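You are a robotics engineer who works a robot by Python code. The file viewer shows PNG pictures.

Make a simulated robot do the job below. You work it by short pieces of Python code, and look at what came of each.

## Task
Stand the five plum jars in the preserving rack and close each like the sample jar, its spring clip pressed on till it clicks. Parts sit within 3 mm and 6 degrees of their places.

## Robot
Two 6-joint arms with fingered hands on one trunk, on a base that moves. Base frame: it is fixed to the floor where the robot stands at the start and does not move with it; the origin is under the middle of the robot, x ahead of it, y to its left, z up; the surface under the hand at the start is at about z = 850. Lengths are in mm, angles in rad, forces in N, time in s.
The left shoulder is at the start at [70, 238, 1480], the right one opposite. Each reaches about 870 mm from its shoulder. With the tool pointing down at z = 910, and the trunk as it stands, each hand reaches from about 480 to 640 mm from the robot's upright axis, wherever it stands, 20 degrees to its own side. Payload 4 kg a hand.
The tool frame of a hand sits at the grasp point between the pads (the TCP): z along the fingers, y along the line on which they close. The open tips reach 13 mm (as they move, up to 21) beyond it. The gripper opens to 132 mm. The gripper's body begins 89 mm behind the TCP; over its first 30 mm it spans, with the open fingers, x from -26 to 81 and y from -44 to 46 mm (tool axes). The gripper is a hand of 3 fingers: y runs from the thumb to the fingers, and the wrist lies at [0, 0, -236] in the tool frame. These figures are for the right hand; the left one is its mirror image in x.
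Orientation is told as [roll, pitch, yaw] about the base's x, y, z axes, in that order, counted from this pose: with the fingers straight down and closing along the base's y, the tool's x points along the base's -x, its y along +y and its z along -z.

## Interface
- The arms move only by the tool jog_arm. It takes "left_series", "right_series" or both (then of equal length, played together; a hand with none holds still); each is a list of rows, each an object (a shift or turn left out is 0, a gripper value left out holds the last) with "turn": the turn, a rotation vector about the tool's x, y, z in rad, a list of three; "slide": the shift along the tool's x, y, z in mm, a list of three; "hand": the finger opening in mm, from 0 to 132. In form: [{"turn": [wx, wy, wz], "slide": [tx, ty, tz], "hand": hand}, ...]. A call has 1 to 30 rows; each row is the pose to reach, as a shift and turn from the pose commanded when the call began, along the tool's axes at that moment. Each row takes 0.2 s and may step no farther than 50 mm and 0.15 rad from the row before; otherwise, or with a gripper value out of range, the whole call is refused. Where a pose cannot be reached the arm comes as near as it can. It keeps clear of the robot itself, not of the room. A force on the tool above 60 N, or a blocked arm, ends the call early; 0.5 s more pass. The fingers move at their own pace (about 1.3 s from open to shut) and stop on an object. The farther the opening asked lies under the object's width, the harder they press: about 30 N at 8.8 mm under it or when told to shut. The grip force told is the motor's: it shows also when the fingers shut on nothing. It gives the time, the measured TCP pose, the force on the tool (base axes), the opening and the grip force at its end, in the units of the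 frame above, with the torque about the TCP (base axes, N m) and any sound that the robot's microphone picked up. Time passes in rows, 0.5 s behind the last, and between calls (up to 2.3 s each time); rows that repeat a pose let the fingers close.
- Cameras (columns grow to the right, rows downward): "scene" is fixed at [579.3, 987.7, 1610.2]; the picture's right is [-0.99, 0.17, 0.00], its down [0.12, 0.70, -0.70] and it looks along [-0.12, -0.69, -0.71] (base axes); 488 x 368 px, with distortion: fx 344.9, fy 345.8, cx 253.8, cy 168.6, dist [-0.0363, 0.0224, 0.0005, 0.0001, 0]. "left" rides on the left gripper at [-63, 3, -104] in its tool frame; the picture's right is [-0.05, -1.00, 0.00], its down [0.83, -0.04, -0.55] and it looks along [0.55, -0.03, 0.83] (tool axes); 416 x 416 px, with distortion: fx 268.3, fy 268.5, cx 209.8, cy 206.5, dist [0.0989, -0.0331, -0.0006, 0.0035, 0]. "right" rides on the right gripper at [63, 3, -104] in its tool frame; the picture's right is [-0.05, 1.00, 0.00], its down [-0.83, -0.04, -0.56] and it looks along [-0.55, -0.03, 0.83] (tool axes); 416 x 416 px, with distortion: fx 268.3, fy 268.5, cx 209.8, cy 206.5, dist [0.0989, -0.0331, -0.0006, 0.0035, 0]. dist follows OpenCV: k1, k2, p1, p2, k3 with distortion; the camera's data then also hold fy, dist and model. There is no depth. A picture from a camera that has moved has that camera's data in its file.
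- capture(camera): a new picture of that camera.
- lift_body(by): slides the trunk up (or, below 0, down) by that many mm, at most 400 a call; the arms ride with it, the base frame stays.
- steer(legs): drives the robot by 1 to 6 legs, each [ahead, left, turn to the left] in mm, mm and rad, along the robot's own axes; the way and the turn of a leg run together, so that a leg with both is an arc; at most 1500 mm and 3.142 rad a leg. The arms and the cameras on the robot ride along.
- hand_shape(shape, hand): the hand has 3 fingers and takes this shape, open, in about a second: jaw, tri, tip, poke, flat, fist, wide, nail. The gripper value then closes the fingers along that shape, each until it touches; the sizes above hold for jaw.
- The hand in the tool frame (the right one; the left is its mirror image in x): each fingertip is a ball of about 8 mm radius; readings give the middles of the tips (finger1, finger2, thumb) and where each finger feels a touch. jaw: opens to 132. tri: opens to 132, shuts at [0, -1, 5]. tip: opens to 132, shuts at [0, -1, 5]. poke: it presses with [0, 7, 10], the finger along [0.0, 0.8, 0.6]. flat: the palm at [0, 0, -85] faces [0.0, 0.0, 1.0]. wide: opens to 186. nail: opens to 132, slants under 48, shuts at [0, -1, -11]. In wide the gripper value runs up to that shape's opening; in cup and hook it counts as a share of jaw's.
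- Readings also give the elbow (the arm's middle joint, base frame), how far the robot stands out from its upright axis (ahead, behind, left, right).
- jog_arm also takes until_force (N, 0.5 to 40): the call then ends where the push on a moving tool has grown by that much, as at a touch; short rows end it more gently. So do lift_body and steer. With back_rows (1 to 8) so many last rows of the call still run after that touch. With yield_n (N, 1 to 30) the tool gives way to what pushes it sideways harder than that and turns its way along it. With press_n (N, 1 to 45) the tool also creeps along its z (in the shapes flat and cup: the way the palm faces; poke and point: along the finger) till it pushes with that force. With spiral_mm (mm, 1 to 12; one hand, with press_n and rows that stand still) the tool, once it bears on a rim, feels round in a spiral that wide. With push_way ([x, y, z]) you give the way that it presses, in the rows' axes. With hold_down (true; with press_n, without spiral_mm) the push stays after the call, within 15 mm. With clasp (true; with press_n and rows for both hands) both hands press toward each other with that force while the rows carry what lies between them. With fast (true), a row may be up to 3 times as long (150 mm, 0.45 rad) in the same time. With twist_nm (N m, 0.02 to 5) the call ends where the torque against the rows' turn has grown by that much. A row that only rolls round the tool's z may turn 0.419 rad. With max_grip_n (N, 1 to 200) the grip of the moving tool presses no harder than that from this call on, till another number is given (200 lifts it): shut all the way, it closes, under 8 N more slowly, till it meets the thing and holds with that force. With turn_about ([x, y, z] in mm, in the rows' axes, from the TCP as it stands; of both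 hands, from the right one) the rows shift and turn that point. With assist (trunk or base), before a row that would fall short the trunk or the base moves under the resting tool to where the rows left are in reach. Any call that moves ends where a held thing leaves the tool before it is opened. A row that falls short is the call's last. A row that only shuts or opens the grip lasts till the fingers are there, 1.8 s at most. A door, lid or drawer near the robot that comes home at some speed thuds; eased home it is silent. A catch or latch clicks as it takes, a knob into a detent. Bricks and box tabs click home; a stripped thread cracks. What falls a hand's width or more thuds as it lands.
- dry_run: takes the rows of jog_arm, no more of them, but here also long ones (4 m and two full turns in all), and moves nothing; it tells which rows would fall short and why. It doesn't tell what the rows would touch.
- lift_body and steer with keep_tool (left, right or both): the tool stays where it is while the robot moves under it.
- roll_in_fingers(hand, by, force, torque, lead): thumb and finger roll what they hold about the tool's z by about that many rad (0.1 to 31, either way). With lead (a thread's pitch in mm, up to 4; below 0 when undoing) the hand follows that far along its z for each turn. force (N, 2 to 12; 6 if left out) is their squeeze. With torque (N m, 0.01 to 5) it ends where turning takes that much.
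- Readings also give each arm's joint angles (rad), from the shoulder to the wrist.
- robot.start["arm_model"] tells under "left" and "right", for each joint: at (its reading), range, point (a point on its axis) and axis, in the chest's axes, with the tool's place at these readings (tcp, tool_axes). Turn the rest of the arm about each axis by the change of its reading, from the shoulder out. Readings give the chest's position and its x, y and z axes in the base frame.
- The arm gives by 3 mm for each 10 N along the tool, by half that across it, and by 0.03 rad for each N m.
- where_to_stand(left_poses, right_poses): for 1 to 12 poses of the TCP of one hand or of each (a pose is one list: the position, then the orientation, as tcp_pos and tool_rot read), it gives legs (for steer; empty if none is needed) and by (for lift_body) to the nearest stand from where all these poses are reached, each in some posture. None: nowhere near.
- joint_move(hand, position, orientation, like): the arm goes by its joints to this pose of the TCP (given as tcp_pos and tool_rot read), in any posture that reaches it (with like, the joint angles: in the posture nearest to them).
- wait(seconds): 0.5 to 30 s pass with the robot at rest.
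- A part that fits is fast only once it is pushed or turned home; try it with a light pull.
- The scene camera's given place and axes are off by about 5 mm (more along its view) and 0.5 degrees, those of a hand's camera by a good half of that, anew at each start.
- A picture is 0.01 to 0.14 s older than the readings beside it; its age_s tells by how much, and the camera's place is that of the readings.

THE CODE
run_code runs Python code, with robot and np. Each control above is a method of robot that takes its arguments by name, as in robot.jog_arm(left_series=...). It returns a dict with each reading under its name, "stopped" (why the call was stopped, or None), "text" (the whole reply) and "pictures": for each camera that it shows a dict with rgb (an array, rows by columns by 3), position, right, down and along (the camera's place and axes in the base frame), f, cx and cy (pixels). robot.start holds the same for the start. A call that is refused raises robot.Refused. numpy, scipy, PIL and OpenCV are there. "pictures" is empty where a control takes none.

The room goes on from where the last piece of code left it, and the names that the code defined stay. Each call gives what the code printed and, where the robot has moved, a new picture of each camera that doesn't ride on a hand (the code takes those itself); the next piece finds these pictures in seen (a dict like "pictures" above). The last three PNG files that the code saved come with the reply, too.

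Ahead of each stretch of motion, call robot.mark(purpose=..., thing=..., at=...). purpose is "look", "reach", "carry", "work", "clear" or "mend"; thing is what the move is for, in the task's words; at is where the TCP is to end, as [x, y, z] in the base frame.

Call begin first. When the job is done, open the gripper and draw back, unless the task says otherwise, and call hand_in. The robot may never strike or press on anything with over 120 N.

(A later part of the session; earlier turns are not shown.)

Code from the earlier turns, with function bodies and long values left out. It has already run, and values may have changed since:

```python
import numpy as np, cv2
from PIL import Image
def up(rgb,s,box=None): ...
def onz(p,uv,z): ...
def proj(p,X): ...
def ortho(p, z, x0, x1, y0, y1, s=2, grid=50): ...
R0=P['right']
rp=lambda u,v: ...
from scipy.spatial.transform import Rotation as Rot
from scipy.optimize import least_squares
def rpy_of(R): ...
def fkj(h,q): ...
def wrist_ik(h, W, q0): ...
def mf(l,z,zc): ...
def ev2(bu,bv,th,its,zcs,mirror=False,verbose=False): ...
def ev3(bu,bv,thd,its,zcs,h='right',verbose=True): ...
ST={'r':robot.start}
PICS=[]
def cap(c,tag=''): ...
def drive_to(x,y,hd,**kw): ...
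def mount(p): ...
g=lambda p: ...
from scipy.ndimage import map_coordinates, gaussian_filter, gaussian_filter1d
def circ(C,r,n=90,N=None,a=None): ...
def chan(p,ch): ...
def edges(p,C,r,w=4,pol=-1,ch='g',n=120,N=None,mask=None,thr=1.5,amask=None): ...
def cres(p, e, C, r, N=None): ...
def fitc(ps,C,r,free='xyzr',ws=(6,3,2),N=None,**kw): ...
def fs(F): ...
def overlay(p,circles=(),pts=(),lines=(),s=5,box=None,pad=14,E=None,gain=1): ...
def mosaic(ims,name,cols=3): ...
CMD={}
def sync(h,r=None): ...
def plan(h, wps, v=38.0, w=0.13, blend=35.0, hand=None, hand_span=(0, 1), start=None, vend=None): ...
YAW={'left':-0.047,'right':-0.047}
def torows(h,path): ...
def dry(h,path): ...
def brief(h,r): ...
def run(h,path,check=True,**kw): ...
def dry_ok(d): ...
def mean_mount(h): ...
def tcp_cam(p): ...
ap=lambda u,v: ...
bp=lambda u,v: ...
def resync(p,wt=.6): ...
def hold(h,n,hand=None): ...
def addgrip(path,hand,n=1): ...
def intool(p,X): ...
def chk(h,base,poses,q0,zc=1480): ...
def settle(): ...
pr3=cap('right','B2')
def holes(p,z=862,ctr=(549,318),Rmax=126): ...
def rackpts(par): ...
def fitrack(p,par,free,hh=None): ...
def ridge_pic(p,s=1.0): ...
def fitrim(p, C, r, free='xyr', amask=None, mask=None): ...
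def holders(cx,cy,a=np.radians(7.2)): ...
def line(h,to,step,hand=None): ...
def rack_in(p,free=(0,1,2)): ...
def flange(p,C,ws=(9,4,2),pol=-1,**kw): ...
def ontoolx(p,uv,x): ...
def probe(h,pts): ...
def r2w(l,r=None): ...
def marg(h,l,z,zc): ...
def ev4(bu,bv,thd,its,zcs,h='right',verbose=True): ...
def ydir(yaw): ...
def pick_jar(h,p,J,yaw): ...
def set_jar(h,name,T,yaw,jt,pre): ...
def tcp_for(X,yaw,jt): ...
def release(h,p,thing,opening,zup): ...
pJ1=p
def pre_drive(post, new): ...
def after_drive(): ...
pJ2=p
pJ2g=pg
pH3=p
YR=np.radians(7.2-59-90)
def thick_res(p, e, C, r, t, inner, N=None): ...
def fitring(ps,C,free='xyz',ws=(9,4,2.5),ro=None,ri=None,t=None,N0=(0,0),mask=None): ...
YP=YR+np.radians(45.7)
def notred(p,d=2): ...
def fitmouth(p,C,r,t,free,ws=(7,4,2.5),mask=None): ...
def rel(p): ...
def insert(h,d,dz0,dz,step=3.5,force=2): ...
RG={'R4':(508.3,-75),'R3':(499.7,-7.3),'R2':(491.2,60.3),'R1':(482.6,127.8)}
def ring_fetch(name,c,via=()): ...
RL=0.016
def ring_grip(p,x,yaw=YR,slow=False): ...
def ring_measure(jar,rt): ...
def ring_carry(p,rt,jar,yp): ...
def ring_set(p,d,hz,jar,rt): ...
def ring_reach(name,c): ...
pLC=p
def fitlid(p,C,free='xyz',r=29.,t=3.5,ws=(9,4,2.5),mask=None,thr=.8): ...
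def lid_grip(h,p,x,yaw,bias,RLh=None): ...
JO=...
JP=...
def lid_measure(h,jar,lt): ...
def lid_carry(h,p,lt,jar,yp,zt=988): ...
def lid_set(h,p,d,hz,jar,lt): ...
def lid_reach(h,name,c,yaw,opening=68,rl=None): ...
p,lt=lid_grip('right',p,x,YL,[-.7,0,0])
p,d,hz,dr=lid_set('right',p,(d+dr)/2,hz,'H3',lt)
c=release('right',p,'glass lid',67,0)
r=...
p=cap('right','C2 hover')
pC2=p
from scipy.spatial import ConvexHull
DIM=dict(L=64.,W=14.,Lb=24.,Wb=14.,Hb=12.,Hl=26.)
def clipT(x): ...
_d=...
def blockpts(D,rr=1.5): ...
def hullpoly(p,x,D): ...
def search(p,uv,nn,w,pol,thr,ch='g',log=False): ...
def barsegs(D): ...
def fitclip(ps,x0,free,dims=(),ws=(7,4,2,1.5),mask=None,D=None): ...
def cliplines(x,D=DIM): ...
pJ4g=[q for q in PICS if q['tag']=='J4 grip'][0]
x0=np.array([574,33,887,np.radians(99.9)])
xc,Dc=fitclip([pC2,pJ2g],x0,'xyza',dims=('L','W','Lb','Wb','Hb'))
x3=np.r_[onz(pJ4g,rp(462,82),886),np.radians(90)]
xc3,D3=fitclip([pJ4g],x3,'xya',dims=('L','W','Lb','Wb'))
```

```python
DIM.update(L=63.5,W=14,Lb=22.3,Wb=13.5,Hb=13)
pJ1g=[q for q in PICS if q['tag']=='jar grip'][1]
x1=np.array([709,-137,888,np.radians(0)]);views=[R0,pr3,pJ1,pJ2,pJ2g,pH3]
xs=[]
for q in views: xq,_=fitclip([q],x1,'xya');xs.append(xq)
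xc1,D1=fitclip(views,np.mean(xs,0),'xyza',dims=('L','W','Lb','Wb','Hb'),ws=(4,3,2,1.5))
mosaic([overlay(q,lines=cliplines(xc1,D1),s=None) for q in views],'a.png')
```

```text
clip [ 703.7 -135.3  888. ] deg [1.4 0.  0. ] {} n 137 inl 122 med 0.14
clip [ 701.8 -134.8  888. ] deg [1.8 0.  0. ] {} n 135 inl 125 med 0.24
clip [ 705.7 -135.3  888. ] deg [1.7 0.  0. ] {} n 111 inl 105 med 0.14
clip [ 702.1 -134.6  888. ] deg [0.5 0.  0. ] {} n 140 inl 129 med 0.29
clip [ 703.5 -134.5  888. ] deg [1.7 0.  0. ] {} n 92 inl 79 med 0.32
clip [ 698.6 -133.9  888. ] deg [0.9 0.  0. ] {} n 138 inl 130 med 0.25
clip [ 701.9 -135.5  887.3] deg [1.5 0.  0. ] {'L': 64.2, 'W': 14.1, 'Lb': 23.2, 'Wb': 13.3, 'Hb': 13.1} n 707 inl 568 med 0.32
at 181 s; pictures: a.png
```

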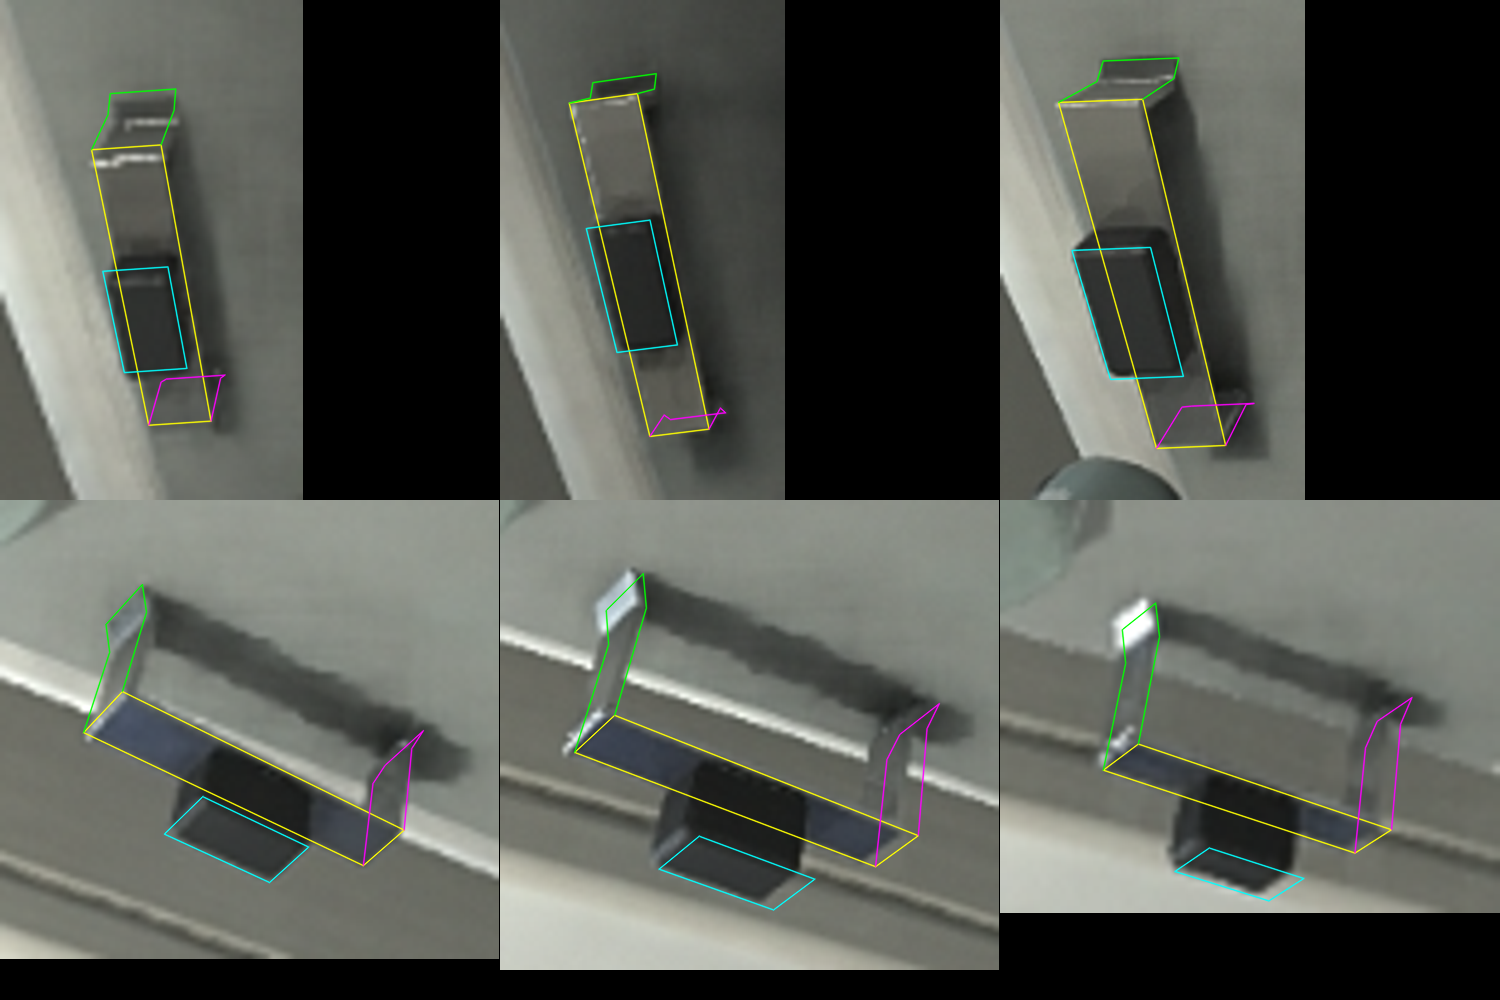

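```python
DIM.update(L=64,W=14,Lb=22.6,Wb=13.4,Hb=12.8,Hl=26.5)
def clip_yaw(ang,near): 
    y=ang;return y+np.pi*np.round((near-y)/np.pi)
def clip_grip(h,p,x,bias):
    yaw=clip_yaw(x[3],YAW[h]);dy=rpy_of(tcp_cam(p)[1])[2]-YAW[h];dy=(dy+np.pi)%(2*np.pi)-np.pi
    rel(p);T=tcp_for(x[:3],yaw,np.array(bias));z=x[2]+DIM['Hb']-.3;yaw-=dy
    path=plan(h,[((T[0],T[1],z+16),yaw),((T[0],T[1],z),yaw)],blend=4,v=14)
    r=run(h,addgrip(addgrip(path,None),0),max_grip_n=28);print(r[h+'_fingertips'])
    p=cap(h,'clip grip');return p
xc,_=fitclip([pC2],np.r_[572.4,31.9,887.3,np.radians(100.7)],'xya',ws=(3,2,1.5))
p=clip_grip('right',pC2,xc,[-.7,-1.2,0]);pCg=p
Image.fromarray(overlay(p,lines=cliplines(xc),s=6,box=(125,85,295,270))).save('a.png')
up(p['rgb'],6,(125,85,295,270)).save('b.png')
```

```text
clip [572.2  32.3 887.3] deg [100.6   0.    0. ] {} n 138 inl 117 med 0.30
t=182.9 r pos=[571.1, 34.4, 899.6] rot=[0.005, -0.001, -1.393] F=[1.1, 0.3, 0.7] w=9.8 g=28.2 zc=1480  right_mean force: [-0.01, 0.06, 0.34] ; right_touch: [[10.6, 6.4, 4.6], [-11.4, 6.6, 5.1], [-0.3, -7.9, 4.2]] ; right joints allow a turn about the tool's z of: [2.967, -2.967]
[[11.2, 12.5, 5.0], [-12.0, 11.6, 5.0], [0.4, -13.9, 3.4]]
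at 183 s; pictures: scene, a.png, b.png
```

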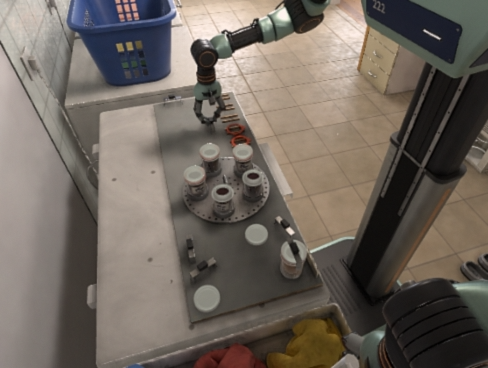

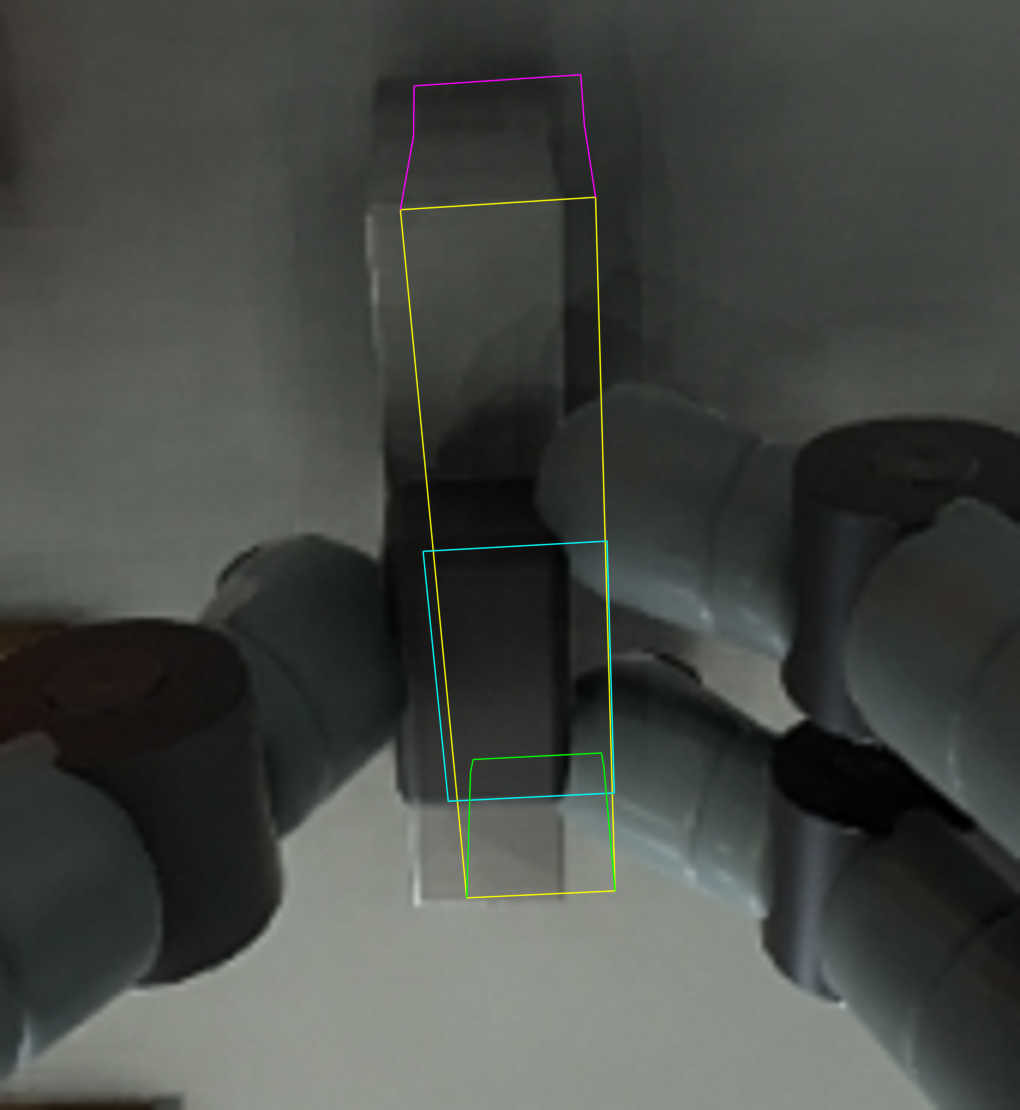

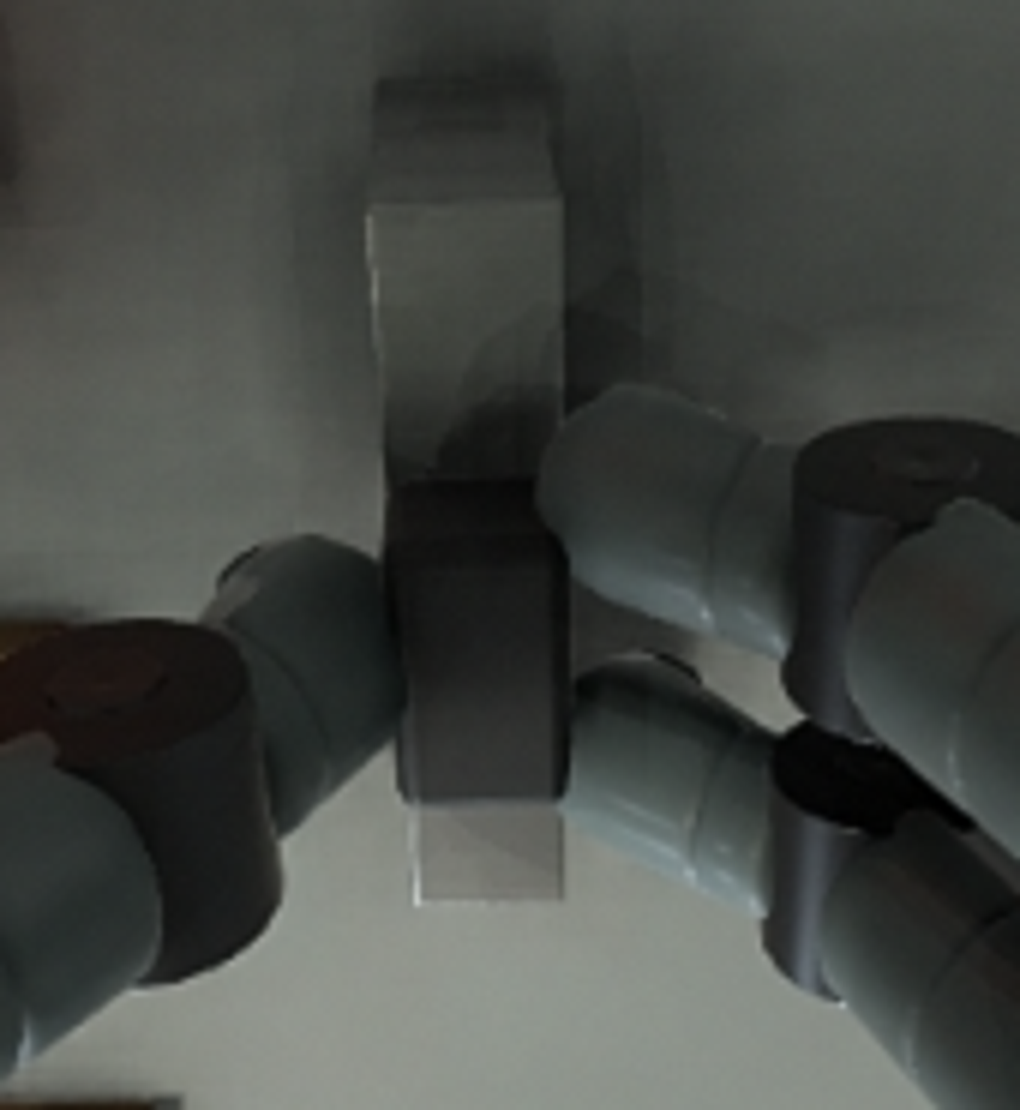

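```python
def clip_pnp(p,obs,x0,free='xyzabc',prior=(3,3,1.5,.1,.03,.03)):
    x=np.r_[x0,np.zeros(6-len(x0))];M=np.array([o[0] for o in obs],float);uv=np.array([o[1] for o in obs],float);idx=['xyzabc'.index(c) for c in free];v0=x[idx].copy()
    def f(v):
        y=x.copy();y[idx]=v;return np.r_[((proj(p,clipT(y)(M))-uv)/.5).ravel(),(v-v0)/np.array(prior)[idx]]
    s=least_squares(f,v0,x_scale=[1 if i<3 else .02 for i in idx]);x[idx]=s.x;print('pnp',x[:3].round(1),np.degrees(x[3:]).round(1),'res',np.abs(s.fun[:2*len(M)]*.5).max().round(2));return x
def zp(s,box): return lambda u,v:((u+.5)/s-.5+box[0],(v+.5)/s-.5+box[1])
z6=zp(6,(125,85))
xg=clip_pnp(p,[((32,7,0),z6(368,206)),((32,-7,0),z6(562,199)),((-32,7,0),z6(417,905)),((-32,-7,0),z6(564,900)),((34.5,7,-26.5),z6(376,80)),((34.5,-7,-26.5),z6(553,77))],xc)
print(intool(p,xg[:3]))
xg2,_=fitclip([p],xg,'xya',ws=(3,2,1.5));print(intool(p,xg2[:3]))
def clip_intool(p,x):
    T,R=tcp_cam(p);Rk=Rot.from_euler('xyz',[x[4],x[5],x[3]]).as_matrix();return R.T@(x[:3]-T),R.T@Rk
def clip_world(p,ct):
    T,R=tcp_cam(p);e=Rot.from_matrix(R@ct[1]).as_euler('xyz');return np.r_[T+R@ct[0],e[2],e[0],e[1]]
ct=clip_intool(p,xg2);print(ct)
Image.fromarray(overlay(p,lines=cliplines(xg2),s=5,box=(125,85,295,270))).save('a.png')
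```

```text
pnp [568.7  32.3 888.8] [98.5  1.   0.1] res 0.73
[-1.29507433 -2.6265095  12.22477614]
clip [568.6  32.3 888.8] deg [98.6  1.   0.1] {} n 133 inl 112 med 0.16
[-1.25266028 -2.68022035 12.2245271 ]
(array([-1.25266028, -2.68022035, 12.2245271 ]), array([[ 0.99961167,  0.02786587,  0.00007572],
       [ 0.02785795, -0.99938523,  0.02128599],
       [ 0.00066883, -0.02127561, -0.99977342]]))
at 183 s; pictures: a.png
```

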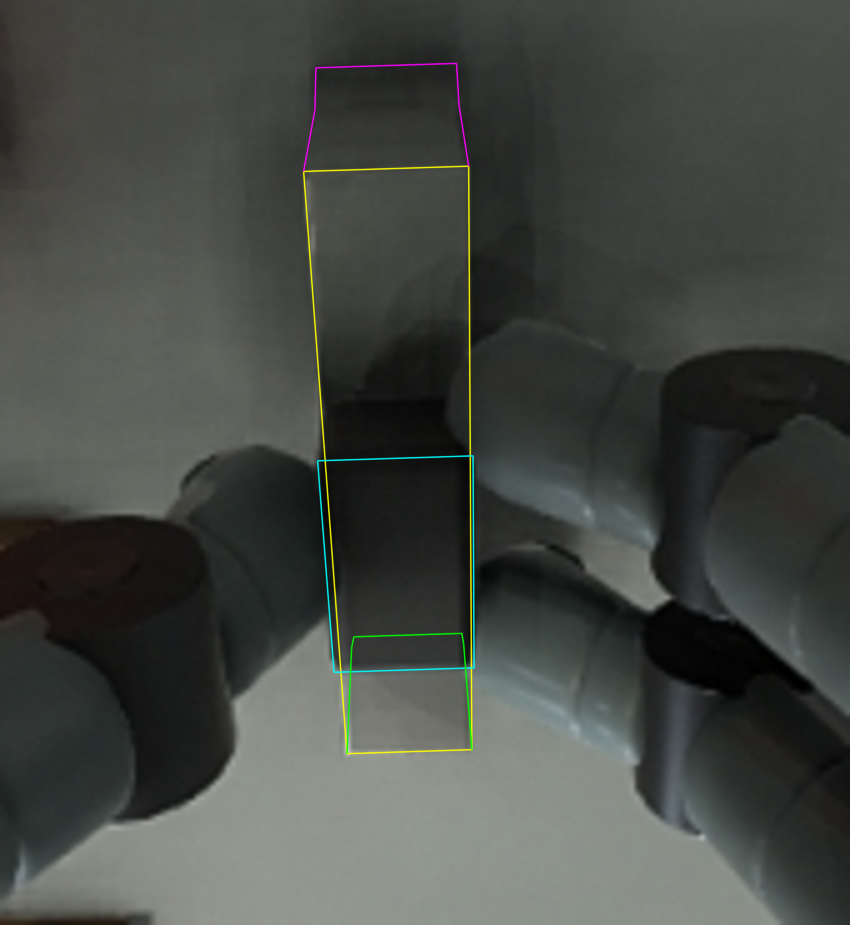

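```python
def clip_pose_for(h,ct,ang):
    Rk=Rot.from_euler('z',ang).as_matrix();Rtool=Rk@ct[1].T;e=rpy_of(Rtool);e[2]+=2*np.pi*np.round((YAW[h]-e[2])/(2*np.pi));return e,Rtool
def clip_measure(h,jar,ct,fit=True):
    p=cap(h,'clip at '+jar);x=clip_world(p,ct);par=rack_in(p);J=holders(*par[:2])[jar]+JO[jar]
    xf,_=fitclip([p],x,'xya',ws=(3,2,1.5)) if fit else (x,0)
    try: xl,e=fitlid(p,np.r_[J,par[2]+82.3],t=0,ws=(4,2.5),free='xy')
    except Exception: xl=np.r_[J,0]
    print('d holes',(J-x[:2]).round(1),'d lid',(xl[:2]-x[:2]).round(1),'clip shift',(xf[:2]-x[:2]).round(1),'bar over plate %.1f'%(x[2]-par[2]),'deg',np.degrees(x[3:]).round(1))
    Image.fromarray(overlay(p,[(np.r_[J,par[2]+82.3],29)],lines=cliplines(x),s=4.5,box=(110,60,310,270))).save('b.png')
    return p,J-x[:2],xl[:2]-x[:2],x[2]-par[2]
def clip_carry(h,p,ct,jar,ang,zt=1008,via=None):
    c=rel(p);o,Rtool=clip_pose_for(h,ct,ang);T=JP[jar]-(Rtool@ct[0])[:2];y0=YAW[h]
    robot.mark(purpose='carry',thing='spring clip',at=[float(T[0]),float(T[1]),968])
    D=np.linalg.norm(T-c[:2]);mid=c[:2]+(T-c[:2])*min(.35,max(0,1-140/D)) if via is None else via
    r=run(h,plan(h,[((c[0],c[1],940),None),((mid[0],mid[1],zt),(o[0],o[1],.5*(o[2]+y0))),((T[0],T[1],zt),o),((T[0],T[1],998),o)],blend=[22,35,7]))
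    assert not r['stopped']
    return clip_measure(h,jar,ct)
p,d,dl,hz=clip_carry('right',p,ct,'H3',np.radians(96.5))
up(p['rgb'],2.5).save('r.png')
```

```text
t=185.4 r pos=[494.8, 263.1, 997.3] rot=[0.024, -0.006, -1.429] F=[-0.5, 0.3, -0.2] w=9.5 g=28.2 zc=1478  right_touch: [[10.6, 7.0, 5.7], [-10.8, 6.0, 5.1], [0.2, -8.2, 4.2]] ; right joints allow a turn about the tool's z of: [2.793, -2.967]
rack [551.9 319.6 868.2] 97.2 19 0.26
clip [493.8 263.4 985.8] deg [96.7 -0.3  0.2] {} n 115 inl 97 med 0.12
lid top [493.2 264.4 950.5  29.    0. ] n 71 inl 46 med 0.66
d holes [-0.7  0. ] d lid [-0.2  0.6] clip shift [ 0.4 -0.4] bar over plate 117.6 deg [96.5 -0.3  0.2]
at 185 s; pictures: scene, b.png, r.png
```

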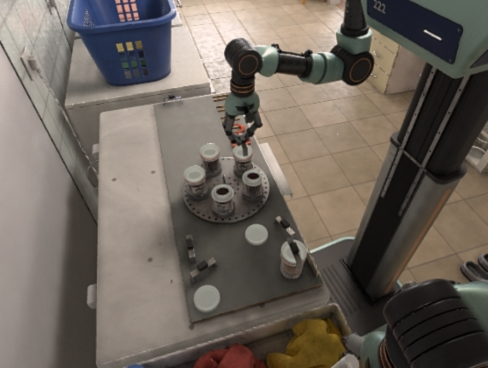

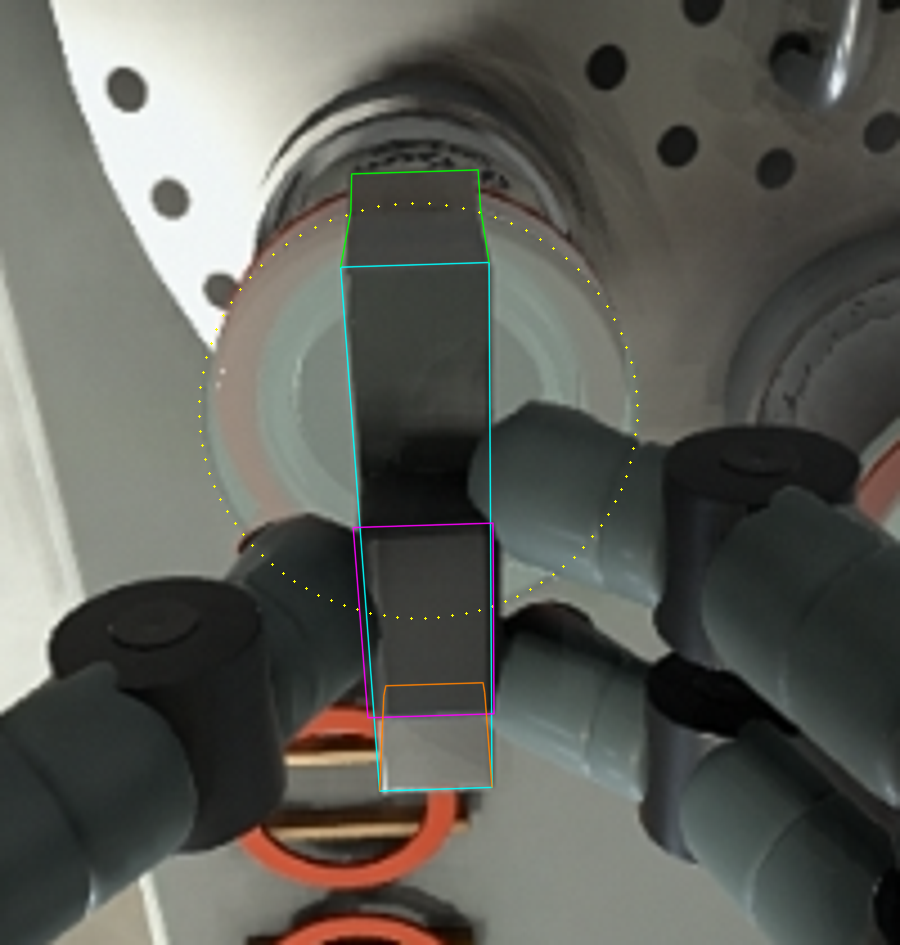

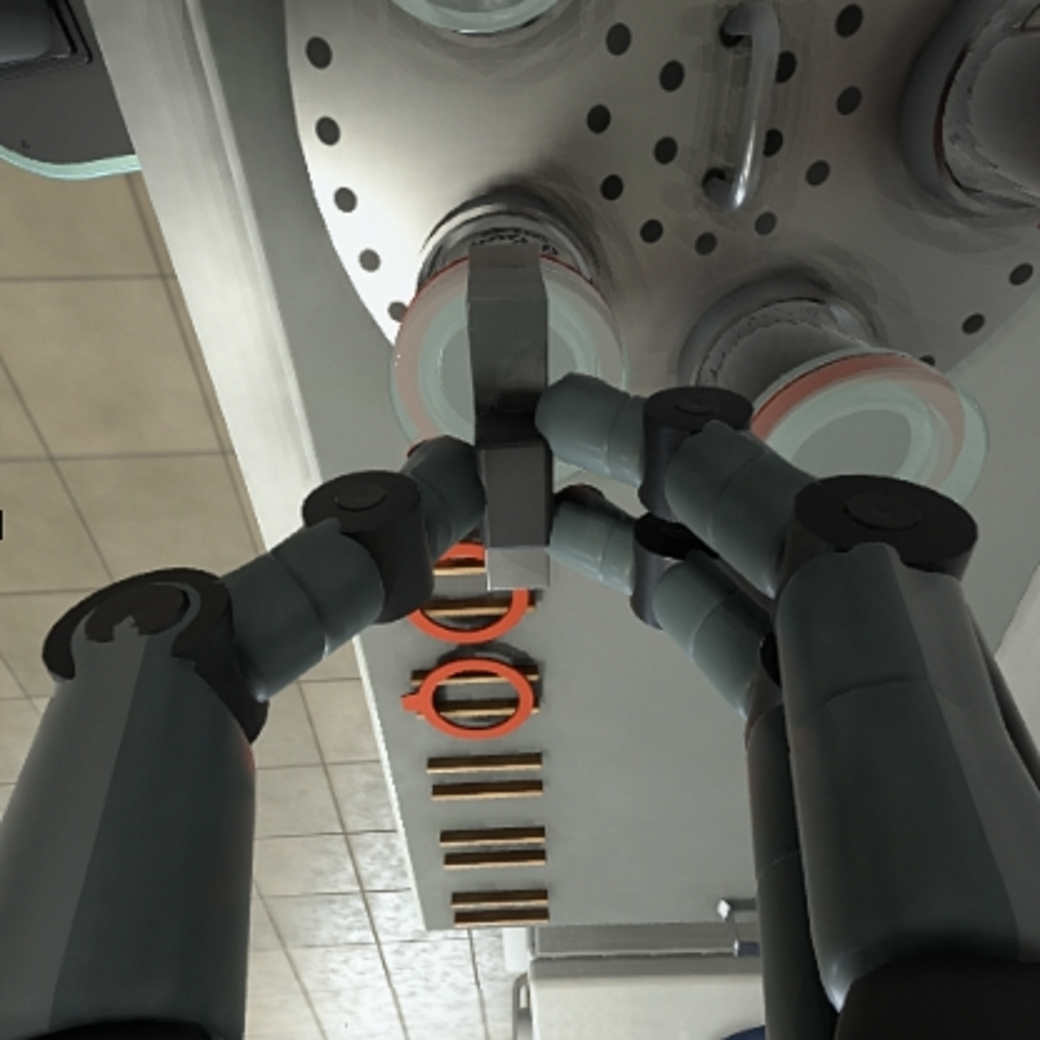

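```python
rel(p);r=insert('right',[-.8,.5],3,hz-87+6,step=5,force=15)
print([l for l in r['text'].split('\n') if not l.startswith(('left','right_'))])
p,d,dl,hz=clip_measure('right','H3',ct)
```

```text
t=187.5 r pos=[492.6, 265.5, 965.6] rot=[0.029, 0.0, -1.43] F=[-2.2, -4.0, 13.3] w=10.2 g=28.5 zc=1480  right_touch: [[11.1, 7.0, 5.1], [-11.9, 7.3, 5.3], [-0.1, -8.8, 5.7]] ; right joints allow a turn about the tool's z of: [2.793, -2.967] ; heard: snap
['t: 187.5', "right joints allow a turn about the tool's z of: [2.793, -2.967]", 'trunk travel left (down, up): [-926.0, 14.0]', 'robot x, y, heading: [93.7, 400.8, 0.249]', 'stands out: [517.0, 270.0, 516.0, 293.0]', 'chest position: [94.3, 399.8, 1479.6]', 'chest axes: [[0.9689, 0.2473, 0.0003], [-0.2473, 0.9689, -0.0009], [-0.0005, 0.0008, 1.0]]', 'heard: snap']
rack [551.9 318.8 868.1] 97.2 16 0.15
clip [492.4 262.8 953.3] deg [96.4 -0.4 -0.1] {} n 112 inl 97 med 0.29
lid top [492.7 264.5 950.4  29.    0. ] n 54 inl 30 med 0.83
d holes [ 1.  -0.7] d lid [0.9 0.8] clip shift [ 0.6 -0.9] bar over plate 85.2 deg [96.4 -0.4 -0.1]
at 188 s; pictures: scene, b.png
```

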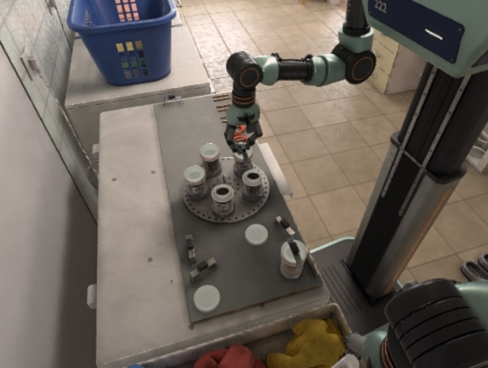

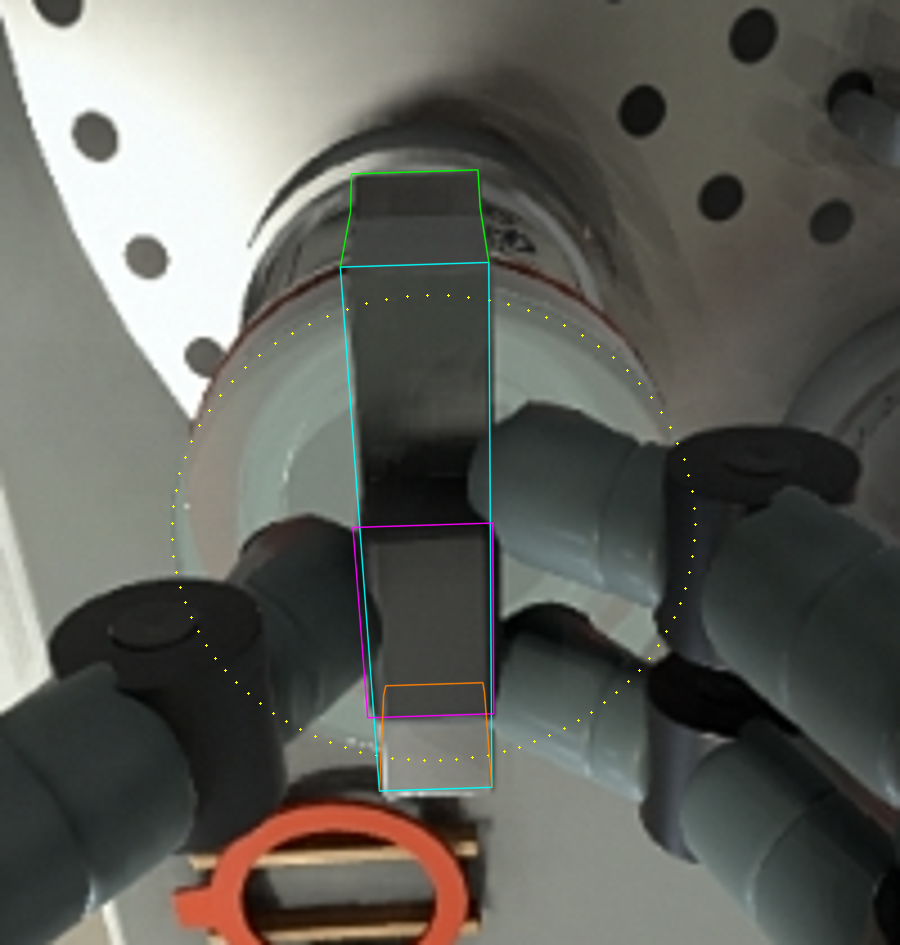

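```python
robot.mark(purpose='work',thing='spring clip',at=[492.6,265.5,968])
c=CMD['right'][0].copy();e=hold('right',1)[0][1]
r=run('right',[(c+[0,0,3.5],e,None)]+[(c+[0,0,6.5],e,None)]*4,check=False)
```

```text
t=188.6 r pos=[493.5, 265.8, 965.7] rot=[0.024, 0.003, -1.429] F=[0.0, -1.1, -2.2] w=9.9 g=27.8 zc=1480  right_mean force: [-0.74, -1.23, -1.69] ; right_touch: [[10.4, 6.9, 4.6], [-11.0, 6.2, 5.4], [-0.5, -7.5, 4.6]] ; right joints allow a turn about the tool's z of: [2.793, -2.967]
at 189 s; pictures: scene
```

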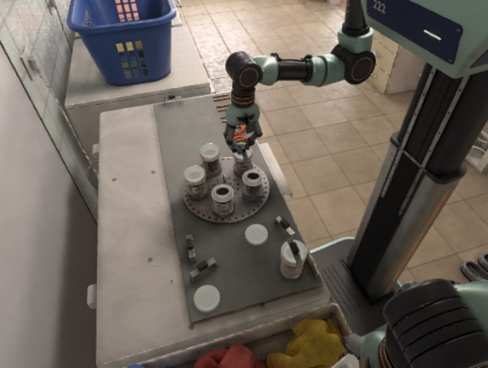

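```python
def marg(h,l,z,zc):
    q,e,q6,sv,el=wrist_ik(h,np.array([l[0]-3.6,l[1]-2,z+236-zc]),[0.3,0.3,0,1.3,0,0,0])
    if e>1: return(-1,'no')
    return min([(q[0]+1.15,'q1'),(q[1]+.17,'body'),((q[3]-.35),'ext'),(2.51-q[3],'q4'),(2.0-q6,'q6'),(sv/150-.2,'sv')])
_=ev4(148,488,5,dict(R2=RG['R2'],R1=RG['R1'],H4=JP['H4'],H5=JP['H5']),[1480])
c=CMD['right'][0].copy();e=hold('right',1)[0][1]
robot.mark(purpose='clear',thing='spring clip',at=[493.5,265.8,965])
r=run('right',[(c-[0,0,1.2],e,None),(c-[0,0,1.2],e,30)],check=False)
sync('right');c=CMD['right'][0].copy()
r=run('right',plan('right',[((c[0],c[1],1000),(0,0,YAW['right']))],v=25))
p=cap('right','H3 closed');par=rack_in(p);J=holders(*par[:2])['H3']
xf,_=fitclip([p],np.r_[J+JO['H3'],par[2]+86.3,np.radians(96.5)],'xyza',ws=(4,3,2,1.5));print('clip vs holder',(xf[:2]-J).round(1),'over plate',xf[2]-par[2])
Image.fromarray(overlay(p,lines=cliplines(xf),s=4.5,box=(110,60,310,270))).save('b.png')
```

```text
base [ 84. 503.] 0.215 [1480]
R2 [ 303. -519.]  0.35 sv  
R1 [ 309. -451.]  0.53 sv  
H4 [ 355. -224.]  0.09 q6  
H5 [ 449. -204.]  0.05 body
t=190.9 r pos=[494.1, 265.1, 965.8] rot=[0.024, 0.005, -1.431] F=[-1.0, -0.5, 3.2] w=30.5 g=0.1 zc=1481  right_touch: [-, -, [1.1, -28.1, 14.0]] ; right joints allow a turn about the tool's z of: [2.793, -2.967]
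t=192.0 r pos=[495.5, 264.7, 999.3] rot=[0.001, -0.004, -1.428] F=[-1.2, 0.0, -0.3] w=30.8 g=0.0 zc=1479  right joints allow a turn about the tool's z of: [2.793, -2.967]
rack [551.2 319.4 867.4] 97.2 19 0.18
clip [491.9 263.6 954. ] deg [96.8  0.   0. ] {} n 132 inl 116 med 0.13
clip vs holder [0.5 0.3] over plate 86.60747633441053
at 192 s; pictures: scene, b.png
```

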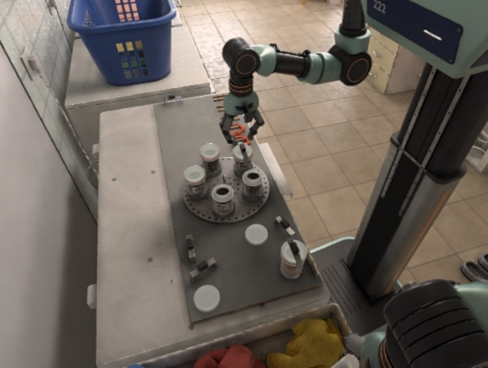

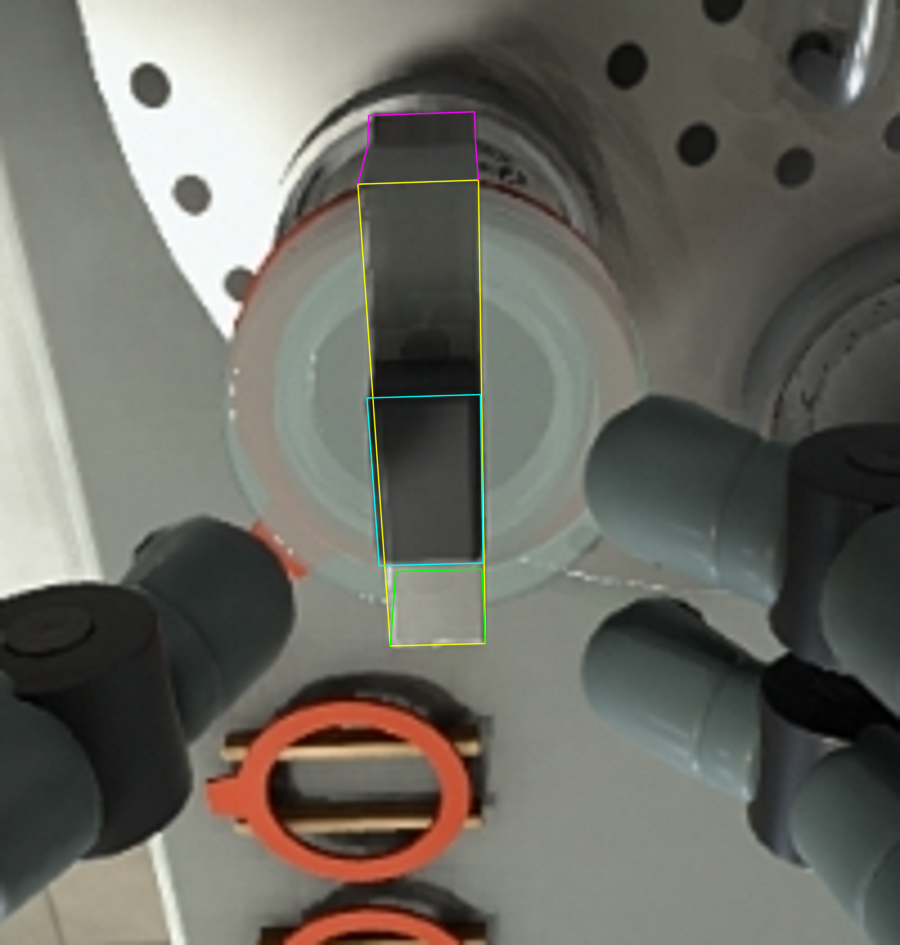

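```python
A3=np.array([84,511,0.215]);RG.update(R2=(491,61),R1=(482.5,129))
w=pre_drive((491,61,925),A3);print(w);rel(p)
robot.mark(purpose='reach',thing='rubber ring',at=[491,61,874])
r=run('right',plan('right',[((497,170,995),(RL,0,-1.75)),(w,(RL,0,YR+.034))],blend=50,hand=63))
drive_to(*A3);r=after_drive();brief('right',r);print(r['left_tcp_pos'])
p=cap('right','R2 hover');x=fitring([p],(491,61,870),'xyz');up(p['rgb'],2).save('r.png')
```

```text
[515.86182903 -35.00459102 925.        ]
t=195.1 r pos=[517.7, -35.3, 927.9] rot=[0.019, 0.0, -2.44] F=[-0.7, -0.4, 0.4] w=62.8 g=0.0 zc=1480  right joints allow a turn about the tool's z of: [1.745, -4.189]
leg [ 15.935 109.377  -0.035]
[82.1, 507.0, 0.214]
t=197.5 r pos=[491.8, 61.8, 926.1] rot=[0.02, -0.002, -2.476] F=[0.1, 0.0, 0.9] w=62.8 g=0.1 zc=1479  right_mean force: [0.21, -0.37, 0.02]
[418.3, 1006.1, 1060.6]
ring top [491.6  62.3 870.7] ro,ri,t [29.  22.   0.5] tilt [0. 0.] n 233 inl 232 med 0.08
at 197 s; pictures: scene, r.png
```

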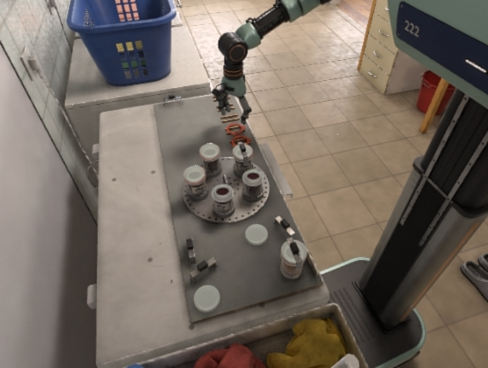

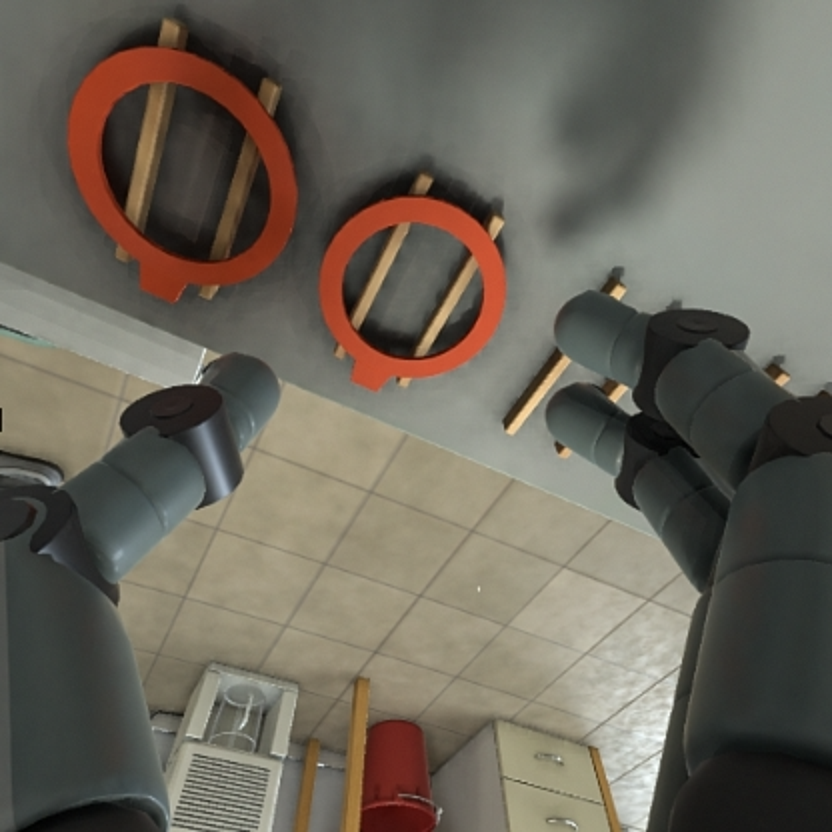

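```python
def ring_carry(p,rt,jar,yp,zt=997):
    c=rel(p);T=tcp_for(JP[jar],yp,rt);y0=YAW['right']
    robot.mark(purpose='carry',thing='rubber ring',at=[float(T[0]),float(T[1]),944])
    mid=c[:2]+(T-c[:2])*(165-c[1])/(T[1]-c[1]);o=(RL,0,yp)
    r=run('right',plan('right',[((c[0],c[1],920),None),((mid[0],mid[1],zt),(RL,0,.5*(yp+y0))),((T[0],T[1],zt),o),((T[0],T[1],960),o)],blend=[22,30,22]))
    assert not r['stopped']
    return ring_measure(jar,rt)
for j in('H4','H5'): print(probe('right',[((500,165,997),-2),((*JP[j],997),YP),((*JP[j],942),YP)]))
p,rt,tz=ring_grip(p,x)
assert rt[2]<4.2 and 48<ST['r']['right_gripper_width']<56
p,d,hz,dh=ring_carry(p,rt,'H5',YP)
```

```text
every row is in reach
every row is in reach
t=198.8 r pos=[491.9, 63.7, 881.2] rot=[0.018, 0.0, -2.476] F=[0.1, 0.5, -0.5] w=62.8 g=0.0 zc=1480  right joints allow a turn about the tool's z of: [1.92, -4.014]
t=200.2 r pos=[492.1, 62.5, 873.4] rot=[0.018, 0.0, -2.476] F=[-0.4, 0.6, 2.0] w=63.2 g=0.1 zc=1480 | STOP stopped in row 4 (right hand): the force on the tool changed by as much as was asked; the commanded pose now lies on the row's line, as far along as the tool got right_touch: [-, -, [0.1, -46.0, 12.9]] ; right joints allow a turn about the tool's z of: [1.92, -4.014] ; stopped in row 4 (right hand): the force on the tool changed by as much as was asked; the commanded pose now lies on the row's line, as far along as the tool got
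t=201.2 r pos=[491.8, 62.4, 873.5] rot=[0.02, 0.0, -2.476] F=[-0.4, -0.2, -0.6] w=52.0 g=6.3 zc=1480  right_mean force: [-0.08, 0.2, 0.1] ; right_touch: [[8.7, 27.3, 4.8], [-8.2, 27.7, 5.9], [0.4, -28.4, 3.8]] ; right joints allow a turn about the tool's z of: [1.92, -4.014]
ring top [490.7  63.3 872. ] ro,ri,t [29.  22.   0.5] tilt [0. 0.] n 219 inl 212 med 0.18
in tool [-0.6 -0.7  2.8] touch below tip middles [-0.5  1.7 -0.7]
t=205.2 r pos=[566.5, 399.2, 959.8] rot=[0.015, 0.006, -1.675] F=[0.4, 0.2, 1.0] w=51.6 g=5.8 zc=1480  right_touch: [[8.3, 28.4, 5.4], [-8.5, 29.1, 5.2], [0.6, -27.7, 4.1]] ; right joints allow a turn about the tool's z of: [2.618, -3.316]
ring top [565.3 399.3 958.1] ro,ri,t [29.  22.   0.5] tilt [0. 0.] n 216 inl 197 med 0.27
rack [550.7 318.7 868.1] 97.2 17 0.11
mouth [564.86 399.57 947.32  17.55   9.  ] n 88 inl 63 med 0.19
d mouth [-0.4  0.2] d holes [0.1 0. ] ring top over plate 90.0 [-0.4 -0.7  2.6]
at 205 s; pictures: scene, a.png, b.png
```

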